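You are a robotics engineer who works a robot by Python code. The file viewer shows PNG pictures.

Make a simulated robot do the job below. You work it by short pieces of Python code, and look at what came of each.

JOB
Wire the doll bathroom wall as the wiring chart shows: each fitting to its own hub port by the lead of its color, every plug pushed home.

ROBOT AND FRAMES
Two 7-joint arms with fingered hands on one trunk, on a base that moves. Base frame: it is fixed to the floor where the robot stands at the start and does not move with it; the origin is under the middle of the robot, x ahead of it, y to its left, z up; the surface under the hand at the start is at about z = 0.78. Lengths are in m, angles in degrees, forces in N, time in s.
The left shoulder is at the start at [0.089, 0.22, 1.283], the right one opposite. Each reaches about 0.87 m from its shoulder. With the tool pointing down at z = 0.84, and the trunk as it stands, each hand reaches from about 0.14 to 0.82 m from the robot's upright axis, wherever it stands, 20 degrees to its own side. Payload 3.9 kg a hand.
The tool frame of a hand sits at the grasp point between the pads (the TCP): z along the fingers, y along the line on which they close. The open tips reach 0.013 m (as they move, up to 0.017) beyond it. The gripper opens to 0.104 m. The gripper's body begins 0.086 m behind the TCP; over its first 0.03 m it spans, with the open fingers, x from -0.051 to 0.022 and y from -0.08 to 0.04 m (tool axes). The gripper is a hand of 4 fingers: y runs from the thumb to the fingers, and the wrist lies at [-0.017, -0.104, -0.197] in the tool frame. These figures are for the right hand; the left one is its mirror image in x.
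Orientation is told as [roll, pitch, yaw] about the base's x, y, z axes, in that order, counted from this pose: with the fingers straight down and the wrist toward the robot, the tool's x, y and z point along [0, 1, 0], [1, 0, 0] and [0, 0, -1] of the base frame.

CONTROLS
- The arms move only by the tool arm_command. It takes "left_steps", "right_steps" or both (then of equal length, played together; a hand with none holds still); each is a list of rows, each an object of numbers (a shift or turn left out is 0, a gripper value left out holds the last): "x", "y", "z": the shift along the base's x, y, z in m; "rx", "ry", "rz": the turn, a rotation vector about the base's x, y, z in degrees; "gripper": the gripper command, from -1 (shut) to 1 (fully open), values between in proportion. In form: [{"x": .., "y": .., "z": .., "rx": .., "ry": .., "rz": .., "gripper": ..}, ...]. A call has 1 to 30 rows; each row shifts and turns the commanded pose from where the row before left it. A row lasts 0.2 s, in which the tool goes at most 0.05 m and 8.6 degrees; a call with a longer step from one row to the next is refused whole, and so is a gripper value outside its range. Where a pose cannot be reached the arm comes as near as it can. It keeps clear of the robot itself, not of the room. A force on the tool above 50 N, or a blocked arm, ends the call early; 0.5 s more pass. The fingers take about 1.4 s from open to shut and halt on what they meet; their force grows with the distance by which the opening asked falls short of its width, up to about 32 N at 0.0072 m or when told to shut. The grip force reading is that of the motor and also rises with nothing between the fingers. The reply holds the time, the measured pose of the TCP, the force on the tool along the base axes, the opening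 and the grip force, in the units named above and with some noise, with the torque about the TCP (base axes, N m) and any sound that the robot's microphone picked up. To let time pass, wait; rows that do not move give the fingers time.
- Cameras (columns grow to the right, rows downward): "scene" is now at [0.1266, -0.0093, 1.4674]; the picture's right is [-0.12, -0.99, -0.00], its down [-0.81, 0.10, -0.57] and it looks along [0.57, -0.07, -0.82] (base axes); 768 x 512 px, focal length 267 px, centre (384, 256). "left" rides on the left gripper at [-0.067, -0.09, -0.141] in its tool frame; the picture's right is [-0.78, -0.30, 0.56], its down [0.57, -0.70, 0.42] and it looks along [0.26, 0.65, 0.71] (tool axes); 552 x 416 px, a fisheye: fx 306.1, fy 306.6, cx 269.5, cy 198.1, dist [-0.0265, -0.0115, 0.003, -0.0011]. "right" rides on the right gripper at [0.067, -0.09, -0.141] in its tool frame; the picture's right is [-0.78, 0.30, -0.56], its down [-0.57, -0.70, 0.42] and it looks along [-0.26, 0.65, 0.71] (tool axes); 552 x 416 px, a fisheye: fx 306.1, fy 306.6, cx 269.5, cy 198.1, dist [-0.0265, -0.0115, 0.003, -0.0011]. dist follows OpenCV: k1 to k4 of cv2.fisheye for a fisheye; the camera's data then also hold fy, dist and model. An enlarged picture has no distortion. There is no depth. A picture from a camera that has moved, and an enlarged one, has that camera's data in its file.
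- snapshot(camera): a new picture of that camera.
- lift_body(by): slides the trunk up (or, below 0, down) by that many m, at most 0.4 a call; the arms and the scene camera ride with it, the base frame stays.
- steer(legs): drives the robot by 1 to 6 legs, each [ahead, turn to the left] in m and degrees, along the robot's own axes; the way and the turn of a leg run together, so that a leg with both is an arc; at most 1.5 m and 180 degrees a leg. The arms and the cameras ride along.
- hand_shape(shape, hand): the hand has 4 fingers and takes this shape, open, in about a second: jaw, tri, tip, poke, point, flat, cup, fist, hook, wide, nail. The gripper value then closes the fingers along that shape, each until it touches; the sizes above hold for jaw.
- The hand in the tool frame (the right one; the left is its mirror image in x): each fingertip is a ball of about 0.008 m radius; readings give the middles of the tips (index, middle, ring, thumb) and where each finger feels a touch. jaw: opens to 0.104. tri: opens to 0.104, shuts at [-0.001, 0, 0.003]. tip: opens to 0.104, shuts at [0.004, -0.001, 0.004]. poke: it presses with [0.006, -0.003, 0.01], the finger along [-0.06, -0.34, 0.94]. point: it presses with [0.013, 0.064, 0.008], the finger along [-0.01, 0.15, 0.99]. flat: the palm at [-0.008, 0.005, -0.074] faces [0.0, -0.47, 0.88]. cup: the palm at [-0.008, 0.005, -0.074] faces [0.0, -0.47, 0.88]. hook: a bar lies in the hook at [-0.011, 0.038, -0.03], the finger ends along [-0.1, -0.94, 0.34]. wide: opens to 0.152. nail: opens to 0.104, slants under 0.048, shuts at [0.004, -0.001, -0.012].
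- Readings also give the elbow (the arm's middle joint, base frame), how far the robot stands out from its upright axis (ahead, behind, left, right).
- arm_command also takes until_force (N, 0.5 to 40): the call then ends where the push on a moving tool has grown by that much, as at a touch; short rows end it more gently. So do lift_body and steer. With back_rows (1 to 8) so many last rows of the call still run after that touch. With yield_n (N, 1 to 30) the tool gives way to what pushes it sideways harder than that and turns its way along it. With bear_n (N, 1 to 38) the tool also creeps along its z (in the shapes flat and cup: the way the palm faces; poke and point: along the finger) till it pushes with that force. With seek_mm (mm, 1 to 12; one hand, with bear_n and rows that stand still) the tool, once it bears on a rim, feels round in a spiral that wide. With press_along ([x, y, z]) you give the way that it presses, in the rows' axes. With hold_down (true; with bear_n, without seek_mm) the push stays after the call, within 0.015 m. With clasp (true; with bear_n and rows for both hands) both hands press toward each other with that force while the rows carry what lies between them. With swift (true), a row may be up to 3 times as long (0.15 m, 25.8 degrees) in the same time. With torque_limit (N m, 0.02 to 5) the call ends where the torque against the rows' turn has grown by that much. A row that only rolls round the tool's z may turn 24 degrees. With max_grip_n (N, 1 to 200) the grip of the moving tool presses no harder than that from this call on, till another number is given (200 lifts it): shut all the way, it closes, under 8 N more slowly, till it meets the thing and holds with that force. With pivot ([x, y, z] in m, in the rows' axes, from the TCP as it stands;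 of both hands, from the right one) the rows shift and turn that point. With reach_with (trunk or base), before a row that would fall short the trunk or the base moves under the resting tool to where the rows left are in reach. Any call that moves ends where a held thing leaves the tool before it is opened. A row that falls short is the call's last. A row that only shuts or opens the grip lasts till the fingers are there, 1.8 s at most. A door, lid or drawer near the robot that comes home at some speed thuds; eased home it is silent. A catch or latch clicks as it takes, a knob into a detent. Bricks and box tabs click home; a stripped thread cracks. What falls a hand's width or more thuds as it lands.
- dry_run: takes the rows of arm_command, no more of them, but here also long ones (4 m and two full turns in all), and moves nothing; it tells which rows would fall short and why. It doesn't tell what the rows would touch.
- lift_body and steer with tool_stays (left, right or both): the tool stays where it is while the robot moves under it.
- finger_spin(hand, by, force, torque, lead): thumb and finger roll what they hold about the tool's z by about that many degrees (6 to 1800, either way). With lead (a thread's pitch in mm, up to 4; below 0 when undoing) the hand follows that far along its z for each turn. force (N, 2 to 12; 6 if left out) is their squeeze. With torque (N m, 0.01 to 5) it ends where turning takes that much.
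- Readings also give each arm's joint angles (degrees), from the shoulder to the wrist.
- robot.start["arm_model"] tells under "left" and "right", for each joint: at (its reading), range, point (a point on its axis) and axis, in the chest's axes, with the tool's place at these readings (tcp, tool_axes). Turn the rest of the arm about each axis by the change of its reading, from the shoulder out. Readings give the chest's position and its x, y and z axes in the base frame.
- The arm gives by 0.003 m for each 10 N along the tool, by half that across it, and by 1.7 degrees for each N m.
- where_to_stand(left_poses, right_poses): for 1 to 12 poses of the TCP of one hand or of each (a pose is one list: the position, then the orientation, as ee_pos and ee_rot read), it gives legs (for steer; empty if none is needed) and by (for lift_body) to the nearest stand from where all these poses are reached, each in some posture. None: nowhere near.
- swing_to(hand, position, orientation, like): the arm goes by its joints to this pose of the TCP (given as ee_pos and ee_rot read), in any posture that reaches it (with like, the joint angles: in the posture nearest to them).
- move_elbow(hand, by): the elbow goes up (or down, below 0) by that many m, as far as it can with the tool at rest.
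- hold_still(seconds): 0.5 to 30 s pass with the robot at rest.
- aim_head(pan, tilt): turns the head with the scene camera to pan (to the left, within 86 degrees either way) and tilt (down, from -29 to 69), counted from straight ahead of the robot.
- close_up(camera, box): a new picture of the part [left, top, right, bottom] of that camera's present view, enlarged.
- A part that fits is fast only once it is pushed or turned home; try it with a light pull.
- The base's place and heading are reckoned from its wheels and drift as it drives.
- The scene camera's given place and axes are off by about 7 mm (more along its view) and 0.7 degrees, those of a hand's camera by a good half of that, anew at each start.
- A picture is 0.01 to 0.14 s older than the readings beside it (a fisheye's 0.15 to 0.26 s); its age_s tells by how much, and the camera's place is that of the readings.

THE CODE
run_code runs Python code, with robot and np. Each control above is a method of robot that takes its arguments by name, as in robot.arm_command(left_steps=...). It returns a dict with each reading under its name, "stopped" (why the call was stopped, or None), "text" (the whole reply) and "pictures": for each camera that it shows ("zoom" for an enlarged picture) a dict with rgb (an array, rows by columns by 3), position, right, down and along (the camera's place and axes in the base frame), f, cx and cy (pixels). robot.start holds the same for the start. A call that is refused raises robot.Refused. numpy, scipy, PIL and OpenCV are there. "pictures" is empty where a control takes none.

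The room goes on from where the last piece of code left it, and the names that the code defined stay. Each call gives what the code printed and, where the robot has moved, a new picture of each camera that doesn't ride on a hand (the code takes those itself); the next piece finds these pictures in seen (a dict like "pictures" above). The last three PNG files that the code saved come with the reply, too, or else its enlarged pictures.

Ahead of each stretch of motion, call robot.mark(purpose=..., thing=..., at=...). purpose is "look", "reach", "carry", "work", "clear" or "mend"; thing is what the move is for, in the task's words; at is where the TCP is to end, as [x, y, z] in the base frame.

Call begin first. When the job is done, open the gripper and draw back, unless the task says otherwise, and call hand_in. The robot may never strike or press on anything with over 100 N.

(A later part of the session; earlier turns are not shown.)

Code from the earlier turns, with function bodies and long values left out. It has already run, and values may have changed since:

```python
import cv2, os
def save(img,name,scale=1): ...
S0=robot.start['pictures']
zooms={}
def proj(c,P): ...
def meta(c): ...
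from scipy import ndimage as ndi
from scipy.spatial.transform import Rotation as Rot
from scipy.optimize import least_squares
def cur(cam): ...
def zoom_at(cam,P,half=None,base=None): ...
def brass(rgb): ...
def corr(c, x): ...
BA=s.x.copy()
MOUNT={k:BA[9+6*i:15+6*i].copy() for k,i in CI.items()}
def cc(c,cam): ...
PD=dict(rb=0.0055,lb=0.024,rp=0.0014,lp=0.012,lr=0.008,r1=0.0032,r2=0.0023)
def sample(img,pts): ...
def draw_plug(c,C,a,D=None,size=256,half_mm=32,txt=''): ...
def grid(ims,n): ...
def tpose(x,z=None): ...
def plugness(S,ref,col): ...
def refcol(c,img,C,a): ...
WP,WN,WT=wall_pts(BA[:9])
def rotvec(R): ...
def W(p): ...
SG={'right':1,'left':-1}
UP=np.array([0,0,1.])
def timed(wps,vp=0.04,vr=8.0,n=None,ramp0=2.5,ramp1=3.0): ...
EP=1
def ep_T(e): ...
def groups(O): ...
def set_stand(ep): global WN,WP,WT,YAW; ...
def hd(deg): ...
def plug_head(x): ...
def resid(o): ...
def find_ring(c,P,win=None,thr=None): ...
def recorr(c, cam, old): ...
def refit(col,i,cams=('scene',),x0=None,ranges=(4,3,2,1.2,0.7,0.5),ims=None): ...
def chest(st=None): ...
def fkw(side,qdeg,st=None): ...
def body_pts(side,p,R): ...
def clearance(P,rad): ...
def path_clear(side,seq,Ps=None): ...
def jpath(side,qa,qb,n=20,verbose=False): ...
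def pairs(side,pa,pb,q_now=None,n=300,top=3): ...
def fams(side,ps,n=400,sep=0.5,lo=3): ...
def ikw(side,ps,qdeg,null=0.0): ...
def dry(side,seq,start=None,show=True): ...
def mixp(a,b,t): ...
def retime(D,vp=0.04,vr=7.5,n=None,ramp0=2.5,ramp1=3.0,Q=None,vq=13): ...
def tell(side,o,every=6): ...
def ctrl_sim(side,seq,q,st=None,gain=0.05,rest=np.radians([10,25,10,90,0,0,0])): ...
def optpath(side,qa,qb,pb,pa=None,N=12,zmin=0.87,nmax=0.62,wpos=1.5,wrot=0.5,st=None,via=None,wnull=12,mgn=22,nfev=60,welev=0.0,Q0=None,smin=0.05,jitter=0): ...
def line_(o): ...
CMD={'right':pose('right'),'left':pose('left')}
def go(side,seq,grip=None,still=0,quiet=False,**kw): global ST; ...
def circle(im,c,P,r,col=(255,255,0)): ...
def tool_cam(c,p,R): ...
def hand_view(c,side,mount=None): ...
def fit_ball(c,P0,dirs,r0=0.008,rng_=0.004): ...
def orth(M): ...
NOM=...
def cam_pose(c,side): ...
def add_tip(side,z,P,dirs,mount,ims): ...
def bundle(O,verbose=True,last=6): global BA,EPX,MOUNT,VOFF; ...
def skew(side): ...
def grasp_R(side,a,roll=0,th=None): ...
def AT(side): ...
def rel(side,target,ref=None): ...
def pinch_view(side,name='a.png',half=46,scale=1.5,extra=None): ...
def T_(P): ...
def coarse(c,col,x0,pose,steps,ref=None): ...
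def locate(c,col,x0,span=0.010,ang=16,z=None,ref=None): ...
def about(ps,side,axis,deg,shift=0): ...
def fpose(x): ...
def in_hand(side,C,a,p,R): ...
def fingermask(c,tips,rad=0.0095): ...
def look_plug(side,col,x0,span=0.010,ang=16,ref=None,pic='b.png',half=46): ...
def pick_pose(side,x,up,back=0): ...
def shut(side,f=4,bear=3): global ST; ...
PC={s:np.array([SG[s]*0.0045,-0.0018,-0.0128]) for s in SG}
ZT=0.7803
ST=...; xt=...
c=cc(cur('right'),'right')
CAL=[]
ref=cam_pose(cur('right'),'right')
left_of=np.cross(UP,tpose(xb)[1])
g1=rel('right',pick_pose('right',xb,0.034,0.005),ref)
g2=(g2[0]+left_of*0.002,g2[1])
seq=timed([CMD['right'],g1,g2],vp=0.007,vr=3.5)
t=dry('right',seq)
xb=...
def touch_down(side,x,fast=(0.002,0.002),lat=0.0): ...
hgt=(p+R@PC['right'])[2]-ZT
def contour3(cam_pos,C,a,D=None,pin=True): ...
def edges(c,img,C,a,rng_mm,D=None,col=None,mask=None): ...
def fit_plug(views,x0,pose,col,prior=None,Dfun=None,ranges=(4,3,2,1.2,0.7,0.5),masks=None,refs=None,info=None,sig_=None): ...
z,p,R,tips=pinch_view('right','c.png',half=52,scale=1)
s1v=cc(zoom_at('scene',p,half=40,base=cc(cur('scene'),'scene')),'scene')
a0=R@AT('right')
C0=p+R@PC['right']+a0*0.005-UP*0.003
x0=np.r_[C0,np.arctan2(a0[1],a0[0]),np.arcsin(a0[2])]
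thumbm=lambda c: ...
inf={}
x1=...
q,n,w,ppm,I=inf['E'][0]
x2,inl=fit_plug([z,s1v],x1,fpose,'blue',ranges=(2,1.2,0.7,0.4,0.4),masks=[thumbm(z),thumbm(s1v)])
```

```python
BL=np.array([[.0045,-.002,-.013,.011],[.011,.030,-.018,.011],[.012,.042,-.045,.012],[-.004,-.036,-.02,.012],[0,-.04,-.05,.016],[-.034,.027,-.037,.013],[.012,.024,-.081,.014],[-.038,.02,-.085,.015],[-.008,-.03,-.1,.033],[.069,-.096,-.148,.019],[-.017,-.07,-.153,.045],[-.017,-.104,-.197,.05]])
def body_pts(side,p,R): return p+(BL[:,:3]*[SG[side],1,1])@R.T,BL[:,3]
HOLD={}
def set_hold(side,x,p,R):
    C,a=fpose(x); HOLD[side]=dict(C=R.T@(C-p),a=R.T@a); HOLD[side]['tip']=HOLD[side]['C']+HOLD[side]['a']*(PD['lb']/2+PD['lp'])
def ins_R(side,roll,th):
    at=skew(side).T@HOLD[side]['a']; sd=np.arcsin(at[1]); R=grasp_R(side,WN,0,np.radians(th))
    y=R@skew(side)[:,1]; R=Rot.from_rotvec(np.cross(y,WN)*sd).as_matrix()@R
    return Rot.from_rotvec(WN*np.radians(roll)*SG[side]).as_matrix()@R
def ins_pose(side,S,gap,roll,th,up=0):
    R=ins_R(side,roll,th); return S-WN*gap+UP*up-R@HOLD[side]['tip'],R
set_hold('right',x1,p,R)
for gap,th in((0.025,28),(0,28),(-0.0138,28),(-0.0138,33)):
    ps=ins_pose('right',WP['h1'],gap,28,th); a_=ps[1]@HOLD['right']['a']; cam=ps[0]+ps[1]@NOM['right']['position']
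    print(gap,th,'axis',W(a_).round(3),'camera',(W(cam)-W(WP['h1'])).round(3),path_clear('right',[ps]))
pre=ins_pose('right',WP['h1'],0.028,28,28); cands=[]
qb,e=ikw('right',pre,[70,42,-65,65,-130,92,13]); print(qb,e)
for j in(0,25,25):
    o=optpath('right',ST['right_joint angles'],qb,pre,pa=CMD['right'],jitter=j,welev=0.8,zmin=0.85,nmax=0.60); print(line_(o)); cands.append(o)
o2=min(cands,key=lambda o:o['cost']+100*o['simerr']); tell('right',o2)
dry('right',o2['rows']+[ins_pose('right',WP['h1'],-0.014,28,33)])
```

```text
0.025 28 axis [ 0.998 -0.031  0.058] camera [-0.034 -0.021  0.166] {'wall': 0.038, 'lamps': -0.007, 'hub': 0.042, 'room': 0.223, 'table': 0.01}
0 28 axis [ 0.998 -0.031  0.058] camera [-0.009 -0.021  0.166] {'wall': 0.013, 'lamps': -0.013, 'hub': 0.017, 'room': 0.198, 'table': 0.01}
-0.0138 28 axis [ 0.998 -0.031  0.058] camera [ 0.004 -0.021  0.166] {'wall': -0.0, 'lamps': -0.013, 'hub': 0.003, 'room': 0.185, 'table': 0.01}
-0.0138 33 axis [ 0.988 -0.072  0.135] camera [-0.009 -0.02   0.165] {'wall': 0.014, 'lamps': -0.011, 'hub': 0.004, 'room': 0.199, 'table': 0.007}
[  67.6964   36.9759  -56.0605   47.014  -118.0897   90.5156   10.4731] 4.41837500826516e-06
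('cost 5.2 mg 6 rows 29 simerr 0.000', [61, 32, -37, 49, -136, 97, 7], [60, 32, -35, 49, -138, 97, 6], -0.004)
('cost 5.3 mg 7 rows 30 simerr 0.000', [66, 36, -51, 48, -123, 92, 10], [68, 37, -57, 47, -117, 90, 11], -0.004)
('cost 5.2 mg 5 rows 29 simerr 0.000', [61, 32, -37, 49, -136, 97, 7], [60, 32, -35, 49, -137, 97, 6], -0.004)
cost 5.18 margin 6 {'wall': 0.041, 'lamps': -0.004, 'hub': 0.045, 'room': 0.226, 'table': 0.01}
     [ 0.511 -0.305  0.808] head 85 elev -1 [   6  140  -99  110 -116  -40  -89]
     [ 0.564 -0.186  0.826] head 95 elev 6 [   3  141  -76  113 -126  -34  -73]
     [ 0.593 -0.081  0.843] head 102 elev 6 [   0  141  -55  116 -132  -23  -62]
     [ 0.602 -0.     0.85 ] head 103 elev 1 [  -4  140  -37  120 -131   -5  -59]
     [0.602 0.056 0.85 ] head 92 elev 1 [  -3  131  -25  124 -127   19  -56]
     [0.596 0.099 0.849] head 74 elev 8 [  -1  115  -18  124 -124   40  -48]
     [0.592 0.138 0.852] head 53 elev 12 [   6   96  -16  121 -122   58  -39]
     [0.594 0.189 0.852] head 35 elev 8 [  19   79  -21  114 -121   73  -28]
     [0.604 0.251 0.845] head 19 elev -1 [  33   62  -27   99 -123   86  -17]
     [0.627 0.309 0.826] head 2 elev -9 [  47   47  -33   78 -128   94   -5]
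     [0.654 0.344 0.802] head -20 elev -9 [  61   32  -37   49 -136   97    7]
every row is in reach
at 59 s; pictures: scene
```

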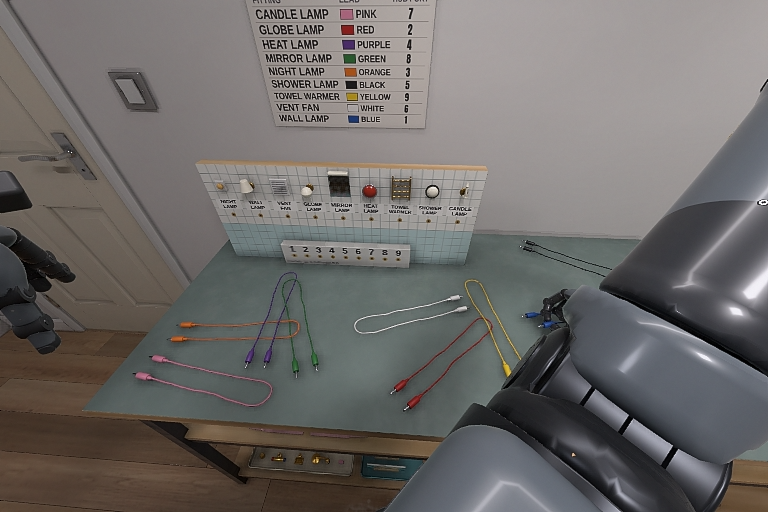

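```python
def clearance(P,rad):
    w=np.stack([P@WN,P@WT,P[:,2]],1); n0,s0,z0=W(WP['f5'])
    def box(lo,hi): d=np.maximum(np.maximum(np.array(lo)-w,w-np.array(hi)),0); return np.linalg.norm(d,axis=1)-rad
    L=[box([n0-.014,s0-.33,z0+.06],[n0,s0+.33,z0+.122]),np.linalg.norm(w-[n0-.029,s0+.076,z0+.088],axis=1)-rad-.0145,box([n0-.046,s0+.228-.016,z0+.084],[n0,s0+.228+.016,z0+.115]),box([n0-.032,s0-.304-.009,z0+.083],[n0,s0-.304+.009,z0+.118])]
    return dict(wall=box([n0,s0-.352,.7],[n0+.018,s0+.352,z0+.131]).min(),lamps=min(l.min() for l in L),hub=box([n0-.024,s0-.186,.7],[n0,s0+.186,z0-.086]).min(),room=(n0+.185-w[:,0]-rad).min(),table=(w[:,2]-ZT-rad).min())
def tell(side,o,every=6):
    print('cost %.2f margin %.0f'%(o['cost'],o['mg']),o['clear'])
    for (p,R),q in list(zip(o['seq'],o['Q']))[::every]:
        a=R@AT(side); print('    ',W(p+R@PC[side]).round(3),'head %.0f elev %.0f'%(np.degrees(np.arctan2(a@WT,a@WN)),np.degrees(np.arcsin(a[2]))),q.round().astype(int))
cl=path_clear('right',o2['seq']); print(cl)
for gap,th in((0,28),(-0.006,31),(-0.0138,34)): print(gap,th,path_clear('right',[ins_pose('right',WP['h1'],gap,28,th)]))
if min(cl['lamps'],cl['wall'])>0.012:
    rows=retime(o2['seq'],Q=o2['Q'],vp=0.036,vr=7); print(len(rows))
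    r=go('right',rows,grip=-1,still=1,max_grip_n=10); print(r['right_fingertips'])
    z,p,R,tips=pinch_view('right','b.png',half=52,scale=1.3); save(cur('right')['rgb'],'a.png',1.5)
```

```text
{'wall': 0.041, 'lamps': 0.017, 'hub': 0.045, 'room': 0.226, 'table': 0.01}
0 28 {'wall': 0.013, 'lamps': -0.001, 'hub': 0.017, 'room': 0.198, 'table': 0.01}
-0.006 31 {'wall': 0.016, 'lamps': 0.002, 'hub': 0.011, 'room': 0.201, 'table': 0.008}
-0.0138 34 {'wall': 0.017, 'lamps': 0.003, 'hub': 0.004, 'room': 0.202, 'table': 0.006}
32
t 66.6 stop None | right [0.7356, 0.0464, 0.8014] [14.9, 35.3, -139.7] F [0.3, 1.4, 0.3] open 0.0048 grip 4.5 q [60.6, 33.1, -38.3, 50.5, -134.5, 96.6, 7.9]
    ['right_touch: [[0.0044, 0.0021, -0.0098], -, -, [0.0025, -0.0081, -0.0092]]', "right joints allow a turn about the tool's z of: [190.0, -150.0]"]
    off cmd mm [-1.8 -1.  -0.7] deg [-0.09 -0.4   0.17]
[[0.0085, 0.0077, -0.0114], [-0.0113, -0.0024, -0.0547], [-0.0302, -0.0058, -0.0625], [0.0005, -0.0138, -0.0122]]
at 67 s; pictures: scene, b.png, a.png
```

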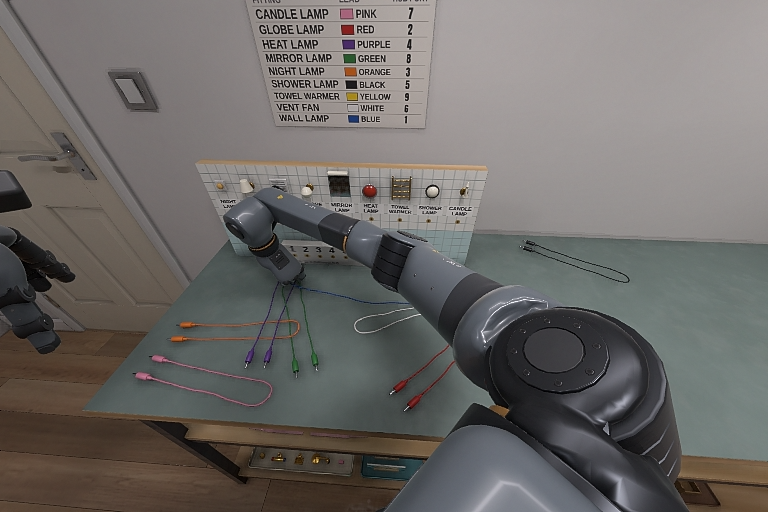

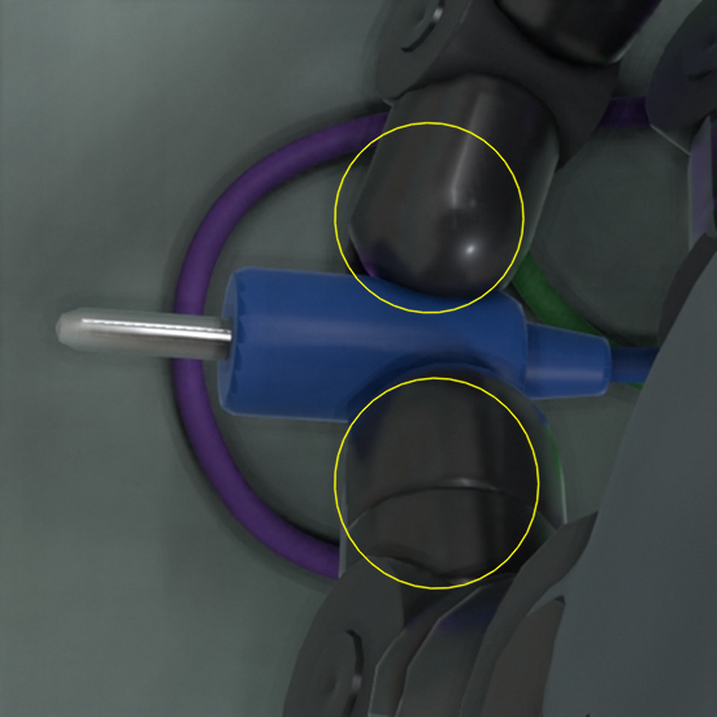

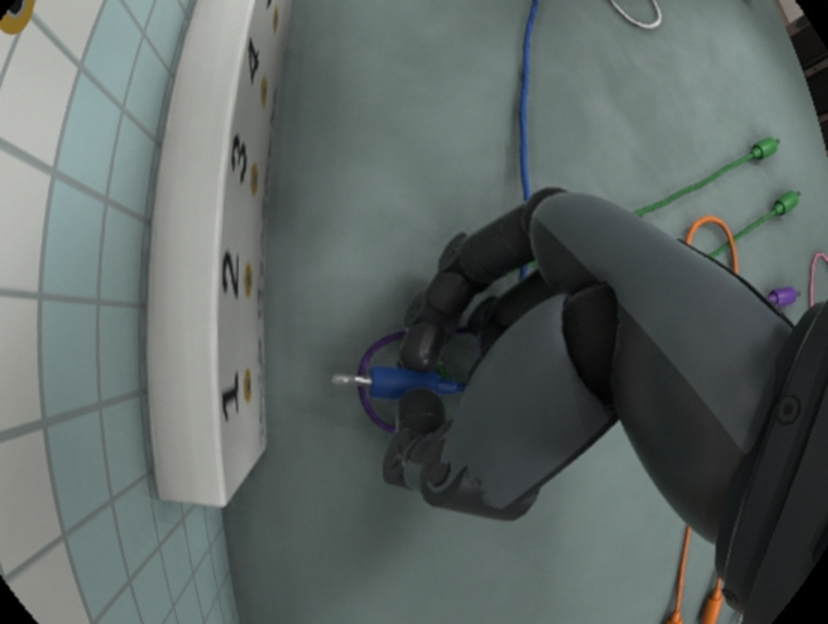

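```python
def fix_wall():
    w=BA[:9]; w[4]=0.076; w[8]=0.038; w[6]=w[2]; w[5]=w[1]-0.0238; w[7]=w[3]-0.118; set_stand(EP)
fix_wall()
def ring_px(c,P,show=None):
    """centre of the brass ring near P, for any viewing angle: fit the ring's outer edge on the wall plane"""
    img=ndi.gaussian_filter(brass(c['rgb']),0.7); g=np.arange(-0.013,0.01301,0.0002); A,B=np.meshgrid(g,g)
    Q=P+A[...,None]*WT+B[...,None]*UP; uv=proj(c,Q.reshape(-1,3)); H_,W_=img.shape
    return uv
def see_sockets(side,names,off=np.zeros(6),crops=None):
    b=cur(side); cb=corr(b,MOUNT[side]+off); out=[]
    for k in names:
        P=WP[k]; d=P-cb['position']
        if d@cb['along']<0.02 or d@WN<0.05*np.linalg.norm(d): continue
        u,v=proj(cb,P)[0]
        if not(14<u<538 and 10<v<406) or np.hypot(u-269.5,v-198)>292: continue
        z=zoom_at(side,P,base=cb); c2=corr(z,MOUNT[side]+off); uv=proj(c2,P)[0]
        if not(15<uv[0]<537 and 15<uv[1]<537): continue
        f=find_ring(c2,P,win=int(c2['f']*0.014/(d@c2['along']))+2)
        if f is None: continue
        e1=proj(c2,P+WT*0.001)[0]-uv; e2=proj(c2,P+UP*0.001)[0]-uv; rad=np.sqrt(f[1]/np.pi/abs(e1[0]*e2[1]-e1[1]*e2[0]))
        out.append((k,meta(z),f[0]+0.5,rad))
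        if crops is not None:
            h=int(max(np.linalg.norm(e1),np.linalg.norm(e2))*8+4); cr=cv2.resize(cv2.getRectSubPix(z['rgb'],(2*h+1,2*h+1),(float(f[0][0]),float(f[0][1]))),(150,150),interpolation=cv2.INTER_CUBIC)
            cv2.drawMarker(cr,(75,75),(255,0,0),cv2.MARKER_CROSS,6); cv2.putText(cr,f'{k} {rad:.1f}',(0,12),0,0.45,(0,0,255)); crops.append(cr)
    return out
def pnp(side,L,target):
    def f(x):
        r=[]
        for k,c,uv,rad in L:
            c2=corr(c,MOUNT[side]+x); d=WP[k]-c2['position']; r.append((proj(c2,WP[k])[0]-uv)*(d@c2['along'])**2/np.linalg.norm(d)/c2['f']/(0.00006*(np.linalg.norm(d)/0.17)**2))
        return np.concatenate(r+[x/[.004,.004,.004,.005,.005,.005]])
    s=least_squares(f,np.zeros(6),x_scale=1e-3,loss='soft_l1'); return s.x,s.fun[:-6].reshape(-1,2)*0.06
def measure_hold(side,col,off=np.zeros(6),x0=None,pic=None,ref=None):
    b=cur(side); p,R=cam_pose(b,side); tips=p+np.array(ST[side+'_fingertips'])@R.T
    Ct,at=(HOLD[side]['C'],HOLD[side]['a']) if x0 is None else x0
    C0=p+R@Ct;a0=R@at; z=cc(zoom_at(side,C0+a0*0.003,half=50,base=cc(b,side)),side)
    v=C0-z['position'];v/=np.linalg.norm(v); w=np.cross(v,a0);w/=np.linalg.norm(w)
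    ps=lambda x:(C0+a0*x[0]+w*x[1],a0*np.cos(x[2])+w*np.sin(x[2])); g=np.arange(-0.005,0.00501,0.001)
    xc,sc=coarse(z,col,[0,0,0],ps,[g,g[2:-2],np.radians(np.arange(-12,13,3))],ref); C1,a1=ps(xc); x0=np.r_[C1,np.arctan2(a1[1],a1[0]),np.arcsin(a1[2])]
    inf={}; x,inl=fit_plug([z],x0,fpose,col,ranges=(1.8,1.2,0.7,0.4,0.4),masks=[fingermask(z,tips[[3]],0.0098)],prior=lambda x:(x-x0)/[.003,.003,.003,.15,.15],info=inf)
    set_hold(side,x,p,R); in_hand(side,*fpose(x),p,R); q,n,w_,ppm,I=inf['E'][0]
    print('  fit',inl,'coarse %.2f'%sc,'res mm',{k:(inf['res'][0][I==k]/ppm).round(2).tolist() for k in(4,5,6)})
    return draw_plug(z,*fpose(x),size=450,half_mm=27),z,x
def survey(side,col,k,names=None,ref=None,hold=True):
    """true tool pose against the wall, from the sockets in the hand's picture"""
    crops=[]; i=int(k[1]); names=names or sorted(WP,key=lambda n:np.linalg.norm(WP[n]-WP[k]))[:9]
    L=see_sockets(side,names,crops=crops); ok=[l for l in L if 4.9<l[3]<6.6]; off,res=pnp(side,ok,k)
    print('  sockets',[(l[0],round(l[3],1)) for l in L],'res',res.round(2).tolist(),'off',(off*1000).round(1))
    b=cur(side); c0=cc(b,side); c1=corr(b,MOUNT[side]+off); p,R=cam_pose(b,side)
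    D=np.stack([c1[n] for n in('right','down','along')],1)@np.stack([c0[n] for n in('right','down','along')],1).T
    true=(c1['position']+D@(p-c0['position']),D@R)
    if hold:
        im,z,x=measure_hold(side,col,ref=ref)
        while len(crops)<6: crops.append(np.zeros((150,150,3),np.uint8))
        save(np.hstack([im,grid(crops[:6],2)]),'survey.png')
    tip=true[0]+true[1]@HOLD[side]['tip']; a=true[1]@HOLD[side]['a']; cam=c1['position']
    print('  tip - socket (n,s,z) mm',((W(tip)-W(WP[k]))*1000).round(2),'axis yaw %.1f elev %.1f'%(np.degrees(np.arcsin(a@WT)),np.degrees(np.arcsin(a[2]))),'camera',((W(cam)-W(WP[k]))*1000).round(0))
    return true
true=survey('right','blue','h1')
```

```text
sockets [('h1', np.float64(6.1)), ('h2', np.float64(6.1))] res [[0.0, -0.0], [-0.0, 0.0]] off [ 1.7 -0.6  1.9  0.2  0.5 -0.1]
  plug centre from pinch (fwd,left,up) mm [ 5.3  0.7 -3.5] tilt 20.9 side 1.9
  fit [0.71] coarse 0.73 res mm {4: [-0.01, 0.38, 0.01, -0.04], 5: [-0.12], 6: [0.06, -0.0, -0.0]}
  tip - socket (n,s,z) mm [-30.65  -3.6   -0.17] axis yaw -5.3 elev 5.5 camera [-39. -24. 162.]
at 67 s; pictures: survey.png
```

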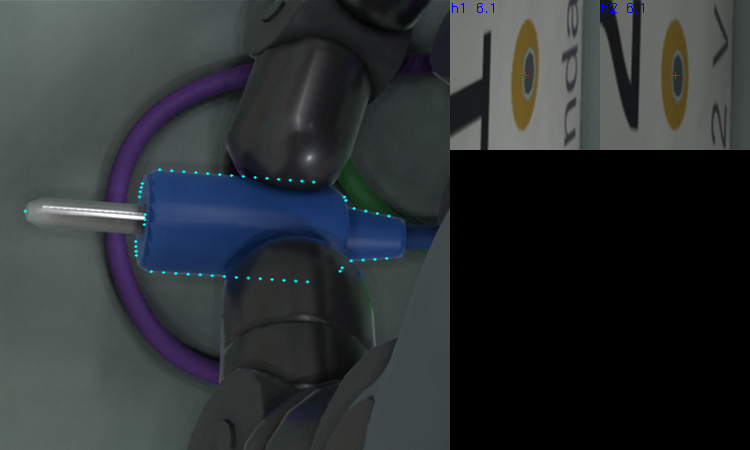

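```python
c=cc(zooms['t1'],'scene'); cam=cc(S0['right'],'right'); im=c['rgb'].copy()
sil=np.array([(455,100),(500,59),(592,58),(598,120),(575,143),(470,157)],float)
def boxpts(x): return np.array([cam['position']+cam['right']*(x[0]*i+x[4])+cam['down']*(x[1]*j+x[5])+cam['along']*k for i in(-1,1) for j in(-1,1) for k in(x[2],x[3])])
def f(x):
    h=cv2.convexHull(proj(c,boxpts(x)).astype(np.float32))[:,0]; dirs=np.array([[np.cos(t),np.sin(t)] for t in np.linspace(0,6.28,24,endpoint=False)])
    return np.r_[(h@dirs.T).max(0)-(sil@dirs.T).max(0),x[4]/0.001,x[5]/0.001]
s=least_squares(f,[.013,.012,-.025,0,0,0],x_scale=1e-3,diff_step=None,jac='3-point',method='trf') ; 
from scipy.optimize import minimize
s=minimize(lambda x:(f(x*1e-3)**2).sum(),[13,12,-25,0,0,0],method='Powell'); print('housing half width, half height, back, front (mm)',s.x.round(1),s.fun)
for q in proj(c,boxpts(s.x*1e-3)): cv2.circle(im,(int(q[0]),int(q[1])),3,(255,255,0),-1)
save(im[:260,380:700],'a.png',2)
b=cur('right'); cb=cc(b,'right')
for k in('h3','h4','f3','f4'):
    print(k,proj(cb,WP[k])); 
    try: z=zoom_at('right',WP[k],base=cb); print(z['f'],z['cx'],z['cy'],proj(cc(z,'right'),WP[k]))
    except Exception as e: print(e)
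z=zoom_at('right',WP['h3'],base=cb); save(z['rgb'],'b.png')
```

```text
housing half width, half height, back, front (mm) [  8.1   8.5 -38.5 -18.8   0.3  -1.9] 1658.8816605314046
h3 [[173.5436 118.5329]]
1460.4 795.8 707.4 [[308.3374 303.855 ]]
h4 [[179.8367  59.9377]]
1203.1 710.1 928.6 [[315.1012 320.9379]]
f3 [[-26.2343 309.776 ]]
626.5 976.1 -87.2 [[-120.3912  326.1847]]
f4 [[16.0172 -1.8038]]
319.9 685.9 685.9 [[185.3874 291.8253]]
at 67 s; pictures: a.png, b.png
```

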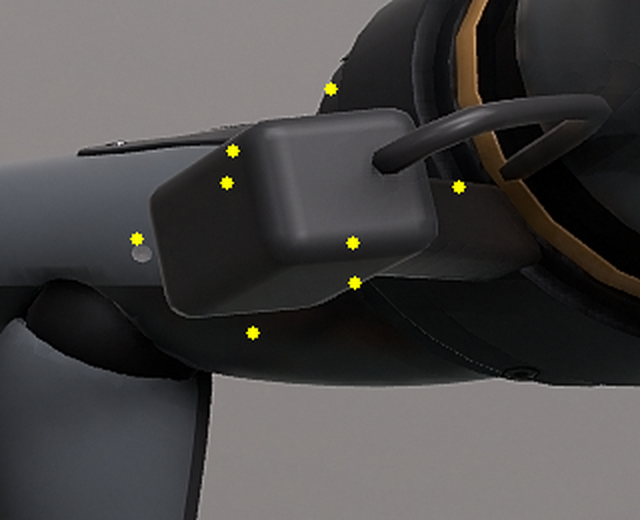

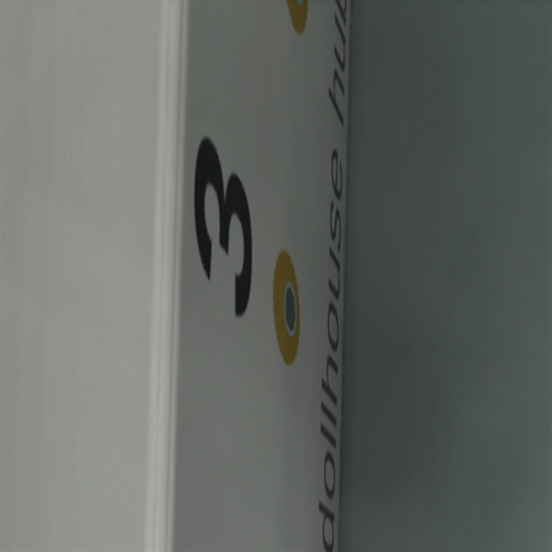

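```python
def find_ring(c,P,win=None,thr=None):
    u,v=proj(c,P)[0]; dist=np.linalg.norm(P-c['position'])
    if win is None: win=int(c['f']*0.016/dist)+2
    u0,v0=int(max(0,u-win)),int(max(0,v-win)); sub=c['rgb'][v0:int(v+win),u0:int(u+win)]
    if sub.size==0: return None
    x=ndi.gaussian_filter(sub.astype(float),(0.7,0.7,0)); b=brass(x); hue=(x[...,1]-x[...,2])/(x[...,0]-x[...,2]+1e-6)
    b=np.where((hue>0.45)&(hue<0.95)&(x[...,0]>x[...,2]),b,np.minimum(b,np.median(b)))
    top=np.percentile(b,99.7); bg=np.median(b)
    if top<0.22: return None
    lab,n=ndi.label(b>(bg+top)/2,np.ones((3,3)))
    if n==0: return None
    sz=ndi.sum(lab>0,lab,range(1,n+1)); k=np.argmax(sz)+1; ys,xs=np.nonzero(lab==k)
    M=cv2.moments(cv2.convexHull(np.stack([xs,ys],1).astype(np.int32)))
    if M['m00']<4: return None
    return np.array([u0+M['m10']/M['m00'],v0+M['m01']/M['m00']]),M['m00']
true=survey('right','blue','h1')
tg=rel('right',ins_pose('right',WP['h1'],0.008,28,28),true)
seq=timed([CMD['right'],tg],vp=0.006,vr=2); print(len(seq))
r=go('right',seq,still=1,until_force=3)
true=survey('right','blue','h1',names=['h1','h2','h3','h4']); save(cur('right')['rgb'],'a.png',1.5)
```

```text
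sockets [('h1', np.float64(6.0)), ('h2', np.float64(6.0)), ('h3', np.float64(6.0)), ('h4', np.float64(5.9)), ('h5', np.float64(5.8))] res [[-0.02, -0.04], [0.01, 0.09], [0.02, 0.0], [-0.02, -0.06], [-0.01, 0.01]] off [1.9 0.4 1.2 6.4 0.6 1.6]
  plug centre from pinch (fwd,left,up) mm [ 5.3  0.7 -3.5] tilt 21.0 side 1.9
  fit [0.71] coarse 0.73 res mm {4: [-0.39, 0.29, -0.0, -0.04], 5: [-0.11], 6: [0.07, -0.01, 0.0]}
  tip - socket (n,s,z) mm [-30.76  -3.59   0.28] axis yaw -5.3 elev 5.5 camera [-39. -23. 162.]
7
t 68.3 stop None | right [0.7576, 0.0417, 0.8013] [15.2, 35.3, -137.9] F [0.3, 0.0, -0.9] open 0.0048 grip 4.4 q [63.3, 31.9, -38.5, 43.2, -135.1, 93.5, 2.4]
    ['right_touch: [[0.005, 0.002, -0.0105], -, -, [0.0023, -0.0076, -0.0089]]', "right joints allow a turn about the tool's z of: [200.0, -140.0]"]
    off cmd mm [-1.6  1.1 -0.2] deg [-0.11  0.13 -0.18]
  sockets [('h1', np.float64(5.8)), ('h2', np.float64(5.9)), ('h3', np.float64(6.0)), ('h4', np.float64(5.7))] res [[0.0, -0.03], [-0.01, 0.07], [0.01, -0.01], [-0.0, -0.02]] off [1.9 3.  1.7 7.4 0.8 1.8]
  plug centre from pinch (fwd,left,up) mm [ 5.4  0.8 -3.2] tilt 21.1 side 2.0
  fit [0.71] coarse 0.75 res mm {4: [-0.38, 0.07, 0.04, -0.01], 5: [-0.1], 6: [0.07, -0.02, 0.01]}
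  tip - socket (n,s,z) mm [-7.84  1.07 -0.72] axis yaw -3.5 elev 5.7 camera [-17. -18. 161.]
at 68 s; pictures: scene, survey.png, a.png
```

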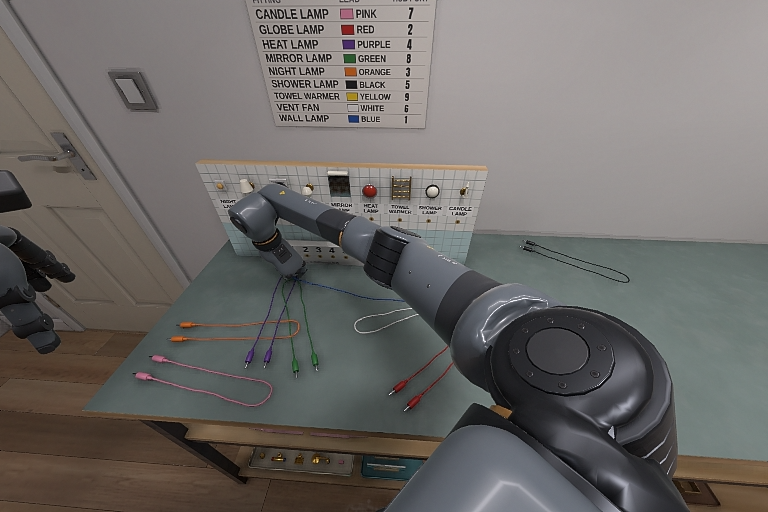

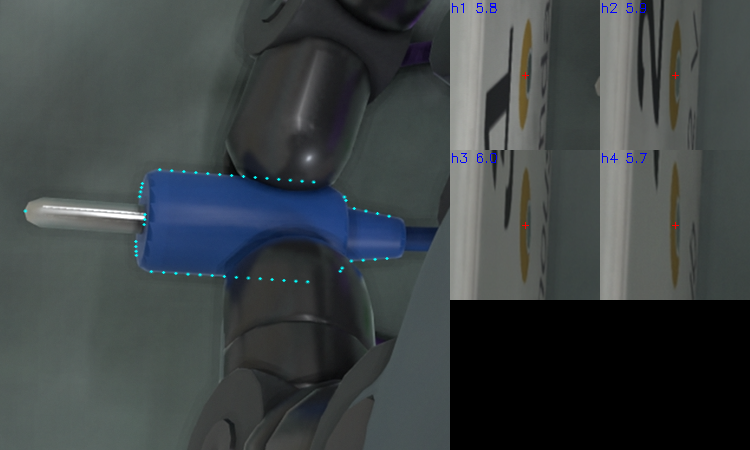

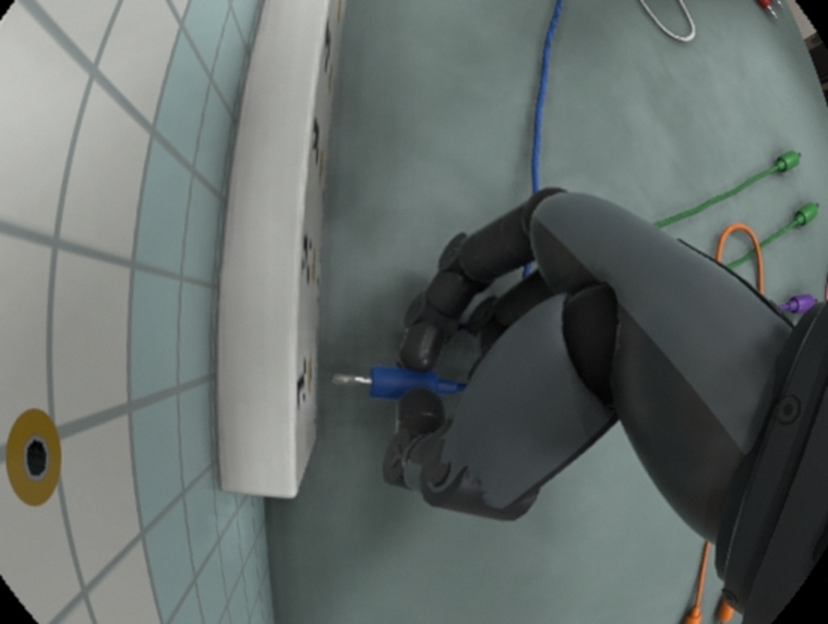

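```python
def tip_err(side,true,k): return W(true[0]+true[1]@HOLD[side]['tip'])-W(WP[k])
def nudge(side,dw,n=3,**kw):
    d=WN*dw[0]+WT*dw[1]+UP*dw[2]; lat=d-WN*dw[0]; p0,R_0=CMD[side]
    return go(side,[(p0+lat*min(1,(k+1)/2)+WN*dw[0]*(k+1)/n,R_0) for k in range(n)],**kw)
true=survey('right','blue','h1',names=['h1','h2','h3','h4','f3'],hold=False); e=tip_err('right',true,'h1')
robot.mark(purpose='work',thing='blue plug into hub port 1',at=(CMD['right'][0]+WN*0.022).round(3).tolist())
r=nudge('right',[-0.003-e[0],-e[1],-e[2]],still=1,until_force=2.5)
true=survey('right','blue','h1',names=['h1','h2','h3','h4','f3'])
z=zoom_at('right',WP['h1']-WN*0.012,base=cc(cur('right'),'right')); save(z['rgb'],'a.png',1.5)
```

```text
sockets [('h1', np.float64(5.8)), ('h2', np.float64(5.9)), ('h3', np.float64(5.9)), ('h4', np.float64(5.8)), ('f3', np.float64(6.5))] res [[0.01, -0.02], [-0.02, 0.13], [0.01, 0.02], [-0.0, -0.21], [0.0, -0.0]] off [ 2.   1.6  1.6 -0.1  0.5  0.4]
  tip - socket (n,s,z) mm [-7.87  1.   -0.35] axis yaw -3.5 elev 5.7 camera [-17. -19. 161.]
t 69.4 stop None | right [0.7615, 0.0371, 0.8006] [15.1, 35.3, -138.0] F [1.2, 1.1, 0.0] open 0.0048 grip 5.1 q [63.7, 31.9, -38.4, 41.9, -135.1, 93.1, 1.5]
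    ['right_touch: [[0.0052, 0.0027, -0.0099], -, -, [0.0025, -0.0081, -0.0092]]', "right joints allow a turn about the tool's z of: [200.0, -140.0]"]
    off cmd mm [-1.8 -0.6 -1.2] deg [-0.04  0.19 -0.22]
  sockets [('h1', np.float64(6.3)), ('h2', np.float64(6.5)), ('h3', np.float64(6.3)), ('f3', np.float64(6.4))] res [[0.0, 0.01], [-0.01, 0.02], [0.01, -0.02], [0.0, -0.0]] off [ 3.3 -1.6  0.8 -1.3 -1.7  0.3]
  plug centre from pinch (fwd,left,up) mm [ 5.4  0.8 -3.2] tilt 21.0 side 2.0
  fit [0.71] coarse 0.74 res mm {4: [-0.39, 0.08, 0.05, 0.01], 5: [-0.1], 6: [0.09, -0.03, 0.02]}
  tip - socket (n,s,z) mm [-3.3  -1.25  0.39] axis yaw -3.6 elev 5.7 camera [-12. -21. 162.]
at 69 s; pictures: scene, survey.png, a.png
```

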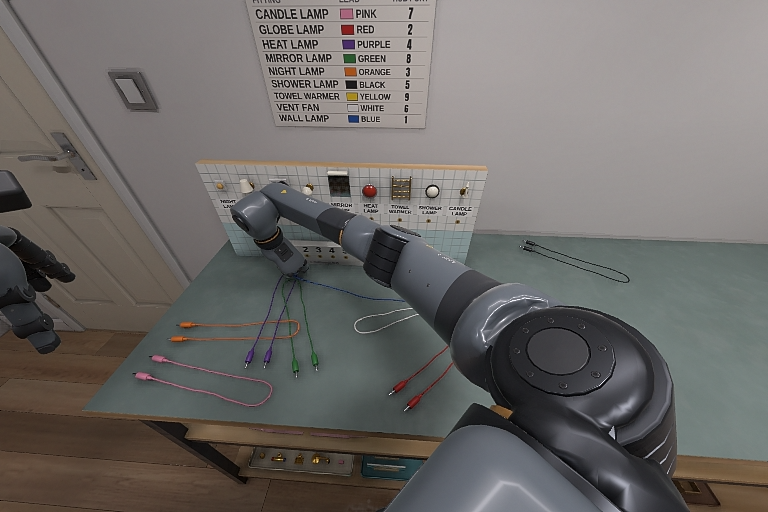

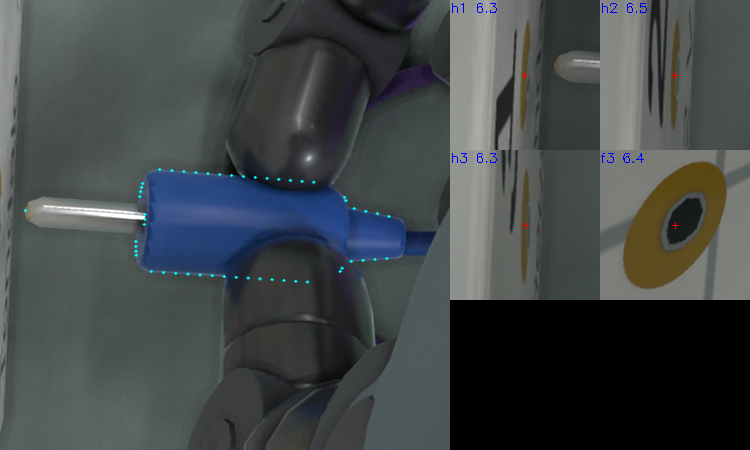

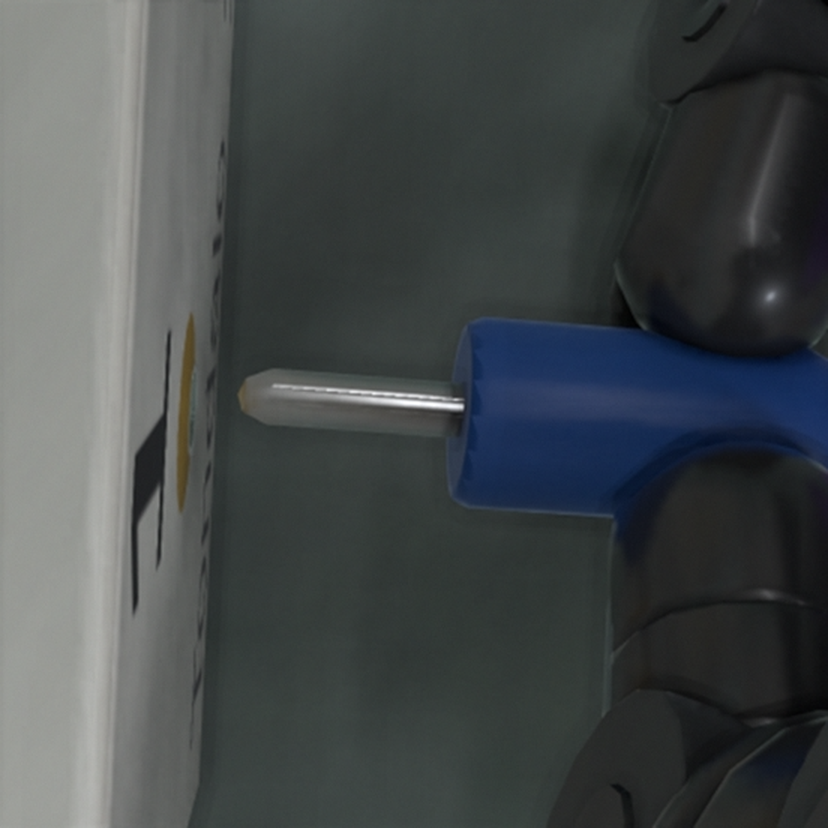

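```python
e=tip_err('right',true,'h1')
r=nudge('right',[0.003-e[0],-0.7*e[1],-0.5*e[2]],n=5,still=2,until_force=2.0)
def insert_view(side,k,name='a.png'):
    p,R=cam_pose(cur(side),side); z=zoom_at(side,p+R@(HOLD[side]['C']+HOLD[side]['a']*0.010),base=cc(cur(side),side)); save(z['rgb'],name,1.5); return z
insert_view('right','h1')
```

```text
t 71.0 stop None | right [0.7682, 0.0359, 0.8014] [15.2, 35.3, -138.0] F [-1.7, 0.1, -0.3] open 0.0048 grip 4.5 q [64.7, 31.2, -38.3, 39.3, -135.3, 92.3, 0.3]
    ['left_mean force: [-0.09, -0.25, -0.34]', 'right_mean force: [-1.66, -0.3, -0.36]', 'right_touch: [[0.0058, 0.0032, -0.0095], -, -, [0.0033, -0.0071, -0.0092]]', "right joints allow a turn about the tool's z of: [200.0, -140.0]"]
    off cmd mm [-1.2  0.  -0.2] deg [-0.11  0.14 -0.28]
at 71 s; pictures: scene, a.png
```

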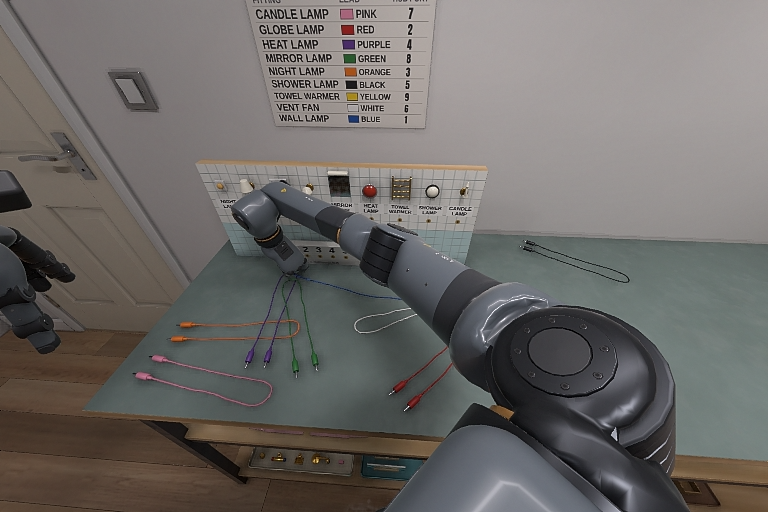

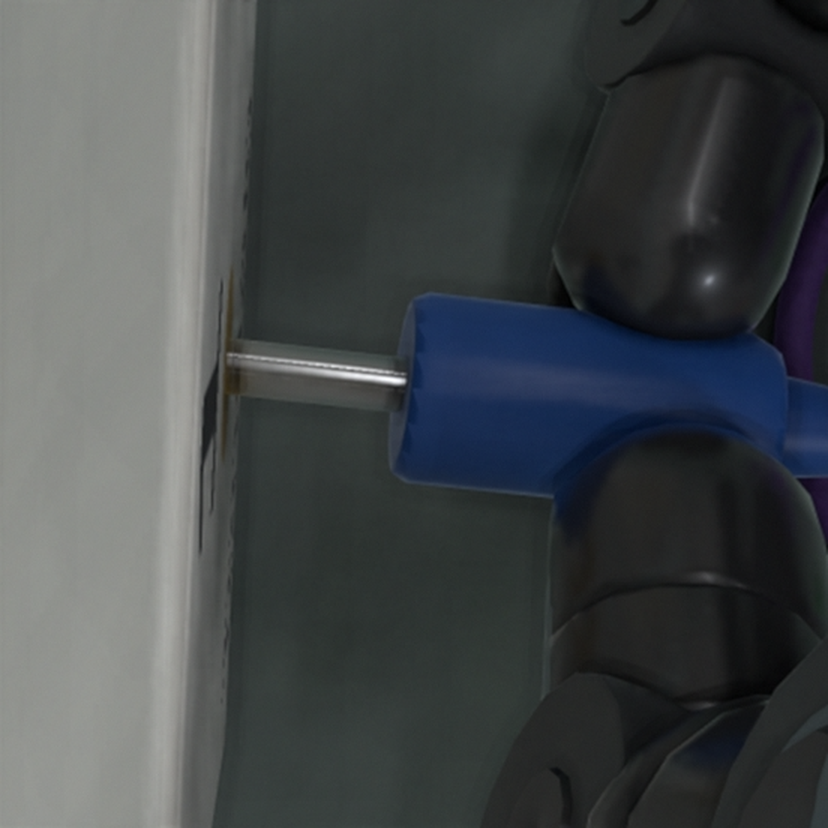

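```python
H_free=dict(HOLD['right'])
im,z,x=measure_hold('right','blue'); p,R=cam_pose(cur('right'),'right'); a_=R@HOLD['right']['a']; print('axis',np.degrees(np.arcsin(a_@WT)),np.degrees(np.arcsin(a_[2])))
Gt=HOLD['right']['C']-HOLD['right']['a']*0.0053; Lm=0.0173+0.011
HOLD['right']=H_free
def feed_pose(start,Gt,dG,Rgoal,t):
    p0,R_0=start; G=p0+R_0@Gt+dG; Rr=Rot.from_rotvec(rotvec(Rgoal@R_0.T)*t).as_matrix()@R_0; return G-Rr@Gt,Rr
lat=(a_-WN*(a_@WN))*Lm; print('lat',W(lat)*1000)
D=ins_R('right',28,33)@ins_R('right',28,28).T; Rg=D@CMD['right'][1]; st=CMD['right']
seq=[feed_pose(st,Gt,WN*0.001*(k+1)+lat*min(1,(k+1)/3),Rg,(k+1)/5) for k in range(5)]
r=go('right',seq,still=2,until_force=5); insert_view('right','h1')
```

```text
plug centre from pinch (fwd,left,up) mm [ 4.9  0.9 -2. ] tilt 27.8 side 6.9
  fit [0.65] coarse 0.75 res mm {4: [-0.4, -0.21, 0.38, 0.38], 5: [0.03], 6: [0.02, -0.21, -0.19]}
axis -4.717578005256113 -2.6298065175417076
lat [-0.     -2.3275 -1.2985]
t 73.0 stop stopped in row 7 (right hand): the force on the tool changed by as much as was asked; the commanded pose now lies on the row's line, as far along as the tool got | right [0.7703, 0.0331, 0.7997] [20.3, 37.3, -136.8] F [-2.5, 0.8, 0.1] open 0.0032 grip 10.5 q [63.5, 32.2, -40.1, 43.2, -137.5, 91.1, 5.3]
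    ['left_mean force: [-0.01, 0.25, 0.18]', 'right_mean force: [-6.43, 2.1, -1.09]', 'right_touch: [[0.006, 0.0026, -0.0075], -, -, [0.0021, -0.0065, -0.0086]]', "right joints allow a turn about the tool's z of: [200.0, -140.0]", "stopped in row 7 (right hand): the force on the tool changed by as much as was asked; the commanded pose now lies on the row's line, as far along as the tool got"]
    off cmd mm [0. 0. 0.] deg [0. 0. 0.]
at 73 s; pictures: scene, a.png
```

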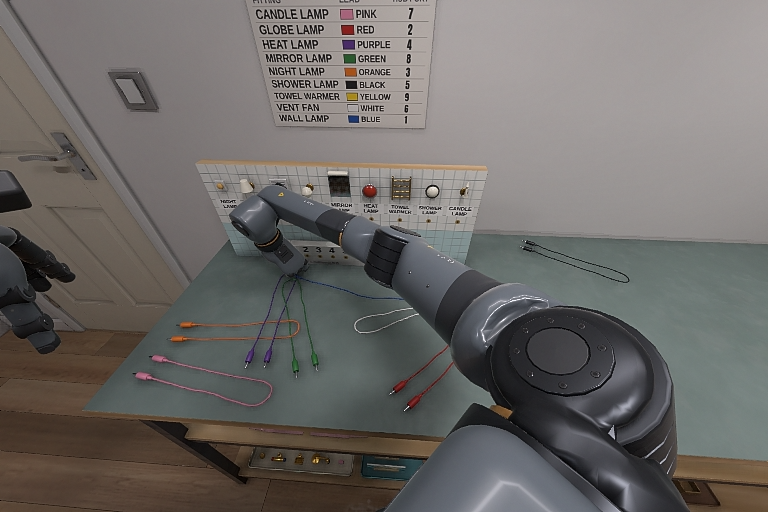

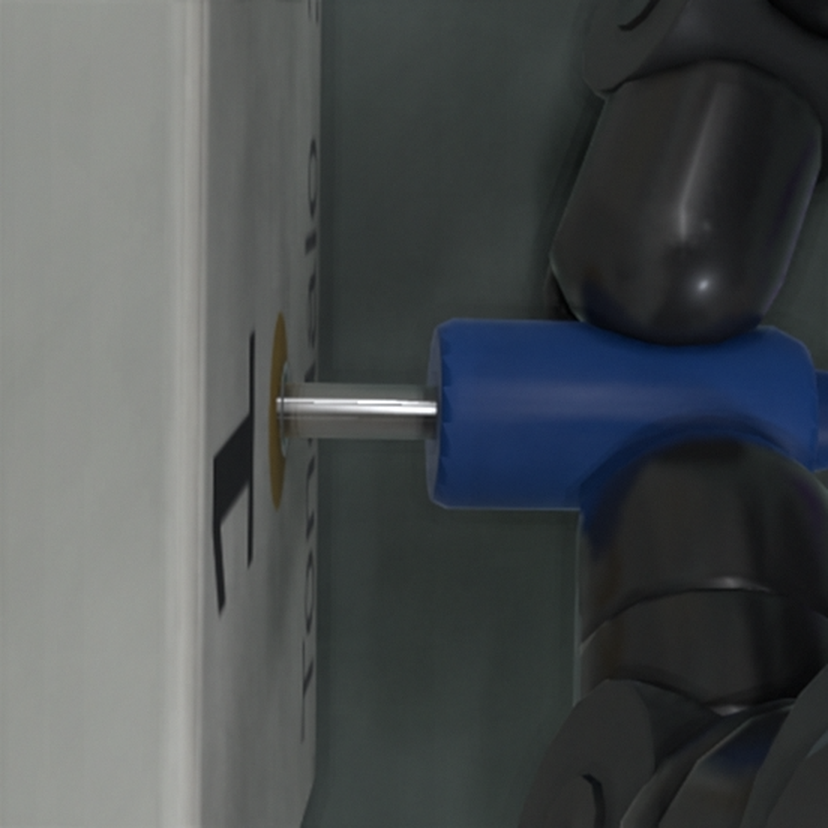

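```python
true=survey('right','blue','h1',names=['h1','h2','h3','h4','f3'])
print(ST['right_wrist_torque'])
G=true[0]+true[1]@(HOLD['right']['C']-HOLD['right']['a']*0.005); print('grip point - socket',(W(G)-W(WP['h1']))*1000)
```

```text
sockets [('h1', np.float64(6.1)), ('h2', np.float64(6.2)), ('h3', np.float64(6.0)), ('h4', np.float64(6.2)), ('f3', np.float64(6.7))] res [[-0.0, -0.02], [-0.0, 0.04], [0.01, -0.01], [0.0, -0.01]] off [2.5 0.1 2.1 4.4 0.7 2.3]
  plug centre from pinch (fwd,left,up) mm [ 3.   0.8 -4. ] tilt 30.2 side 2.6
  fit [0.69] coarse 0.72 res mm {4: [0.61, -0.39, 0.22, 0.23], 5: [0.21], 6: [0.12, -0.12, -0.13]}
  tip - socket (n,s,z) mm [ 3.86  0.28 -3.43] axis yaw -1.7 elev 1.8 camera [-16. -21. 163.]
[0.0, 0.0, -0.01]
grip point - socket [-26.914    1.1937  -4.3984]
at 73 s; pictures: survey.png
```

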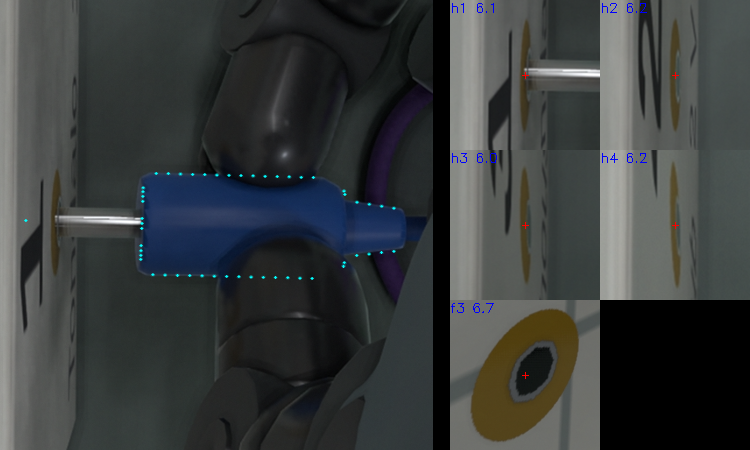

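```python
def true_cam(side,c,true):
    d=dict(c); hv=hand_view(c,side); p,R=true
    d['position']=p+R@hv['position']
    for k in('right','down','along'): d[k]=R@hv[k]
    return d
def seated(side,col,k,true,d0,pic='a.png',ref=None):
    """plug through the socket's mouth: gap between plug face and socket, yaw, elevation"""
    S=WP[k]; z=true_cam(side,zoom_at(side,cam_pose(cur(side),side)[0]+cam_pose(cur(side),side)[1]@(true[1].T@(S-WN*(d0+0.008)-true[0])),half=50,base=cc(cur(side),side)),true)
    tips=true[0]+np.array(ST[side+'_fingertips'])@true[1].T; fm=fingermask(z,tips[[3]],0.0098)
    def ps(x): a=WN+WT*x[1]+UP*x[2]; a/=np.linalg.norm(a); return S+WT*x[3]+UP*x[4]-a*(x[0]+PD['lb']/2),a
    out=[]
    x0,sc=coarse(z,col,[d0,0,0,0,0],ps,[np.arange(-0.005,0.0051,0.0005),np.radians(np.arange(-9,10,1.5)),[0],[0],[0]],ref)
    for el in(-4,2,8):
        x0[2]=np.radians(el); inf={}
        x,inl=fit_plug([z],x0,ps,col,ranges=(1.5,1,0.6,0.4),masks=[lambda P,I:fm(P,I)*(I!=5)],prior=lambda x:x[3:]/0.0003,info=inf)
        q,n,w,ppm,I=inf['E'][0]; cost=np.log1p((inf['res'][0]*w/(0.03*ppm+0.35))**2).sum()-w.sum()*0.5+((x[3:]/0.0003)**2).sum(); out.append((cost,x,inl))
        print('   gap %.2f mm yaw %.1f elev %.1f mouth %s cost %.1f'%(x[0]*1000,np.degrees(x[1]),np.degrees(x[2]),(x[3:]*1000).round(2),cost),inl)
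    cost,x,inl=min(out,key=lambda o:o[0])
    if pic: save(draw_plug(z,*ps(x),size=600,half_mm=25),pic)
    return x,ps(x)
xs,(C_,a_)=seated('right','blue','h1',true,0.010)
HOLD['right']=H_free; print('grip point by the earlier hold',(W(true[0]+true[1]@(H_free['C']-H_free['a']*0.0053))-W(WP['h1']))*1000)
```

```text
gap 10.09 mm yaw -1.7 elev 1.8 mouth [ 0.09 -1.15] cost 27.6 [0.58]
   gap 10.09 mm yaw -1.7 elev 1.8 mouth [ 0.12 -1.31] cost 30.6 [0.58]
   gap 10.09 mm yaw -1.7 elev 1.8 mouth [ 0.11 -1.2 ] cost 28.2 [0.58]
grip point by the earlier hold [-24.4066   0.8295  -3.5453]
at 73 s; pictures: a.png
```

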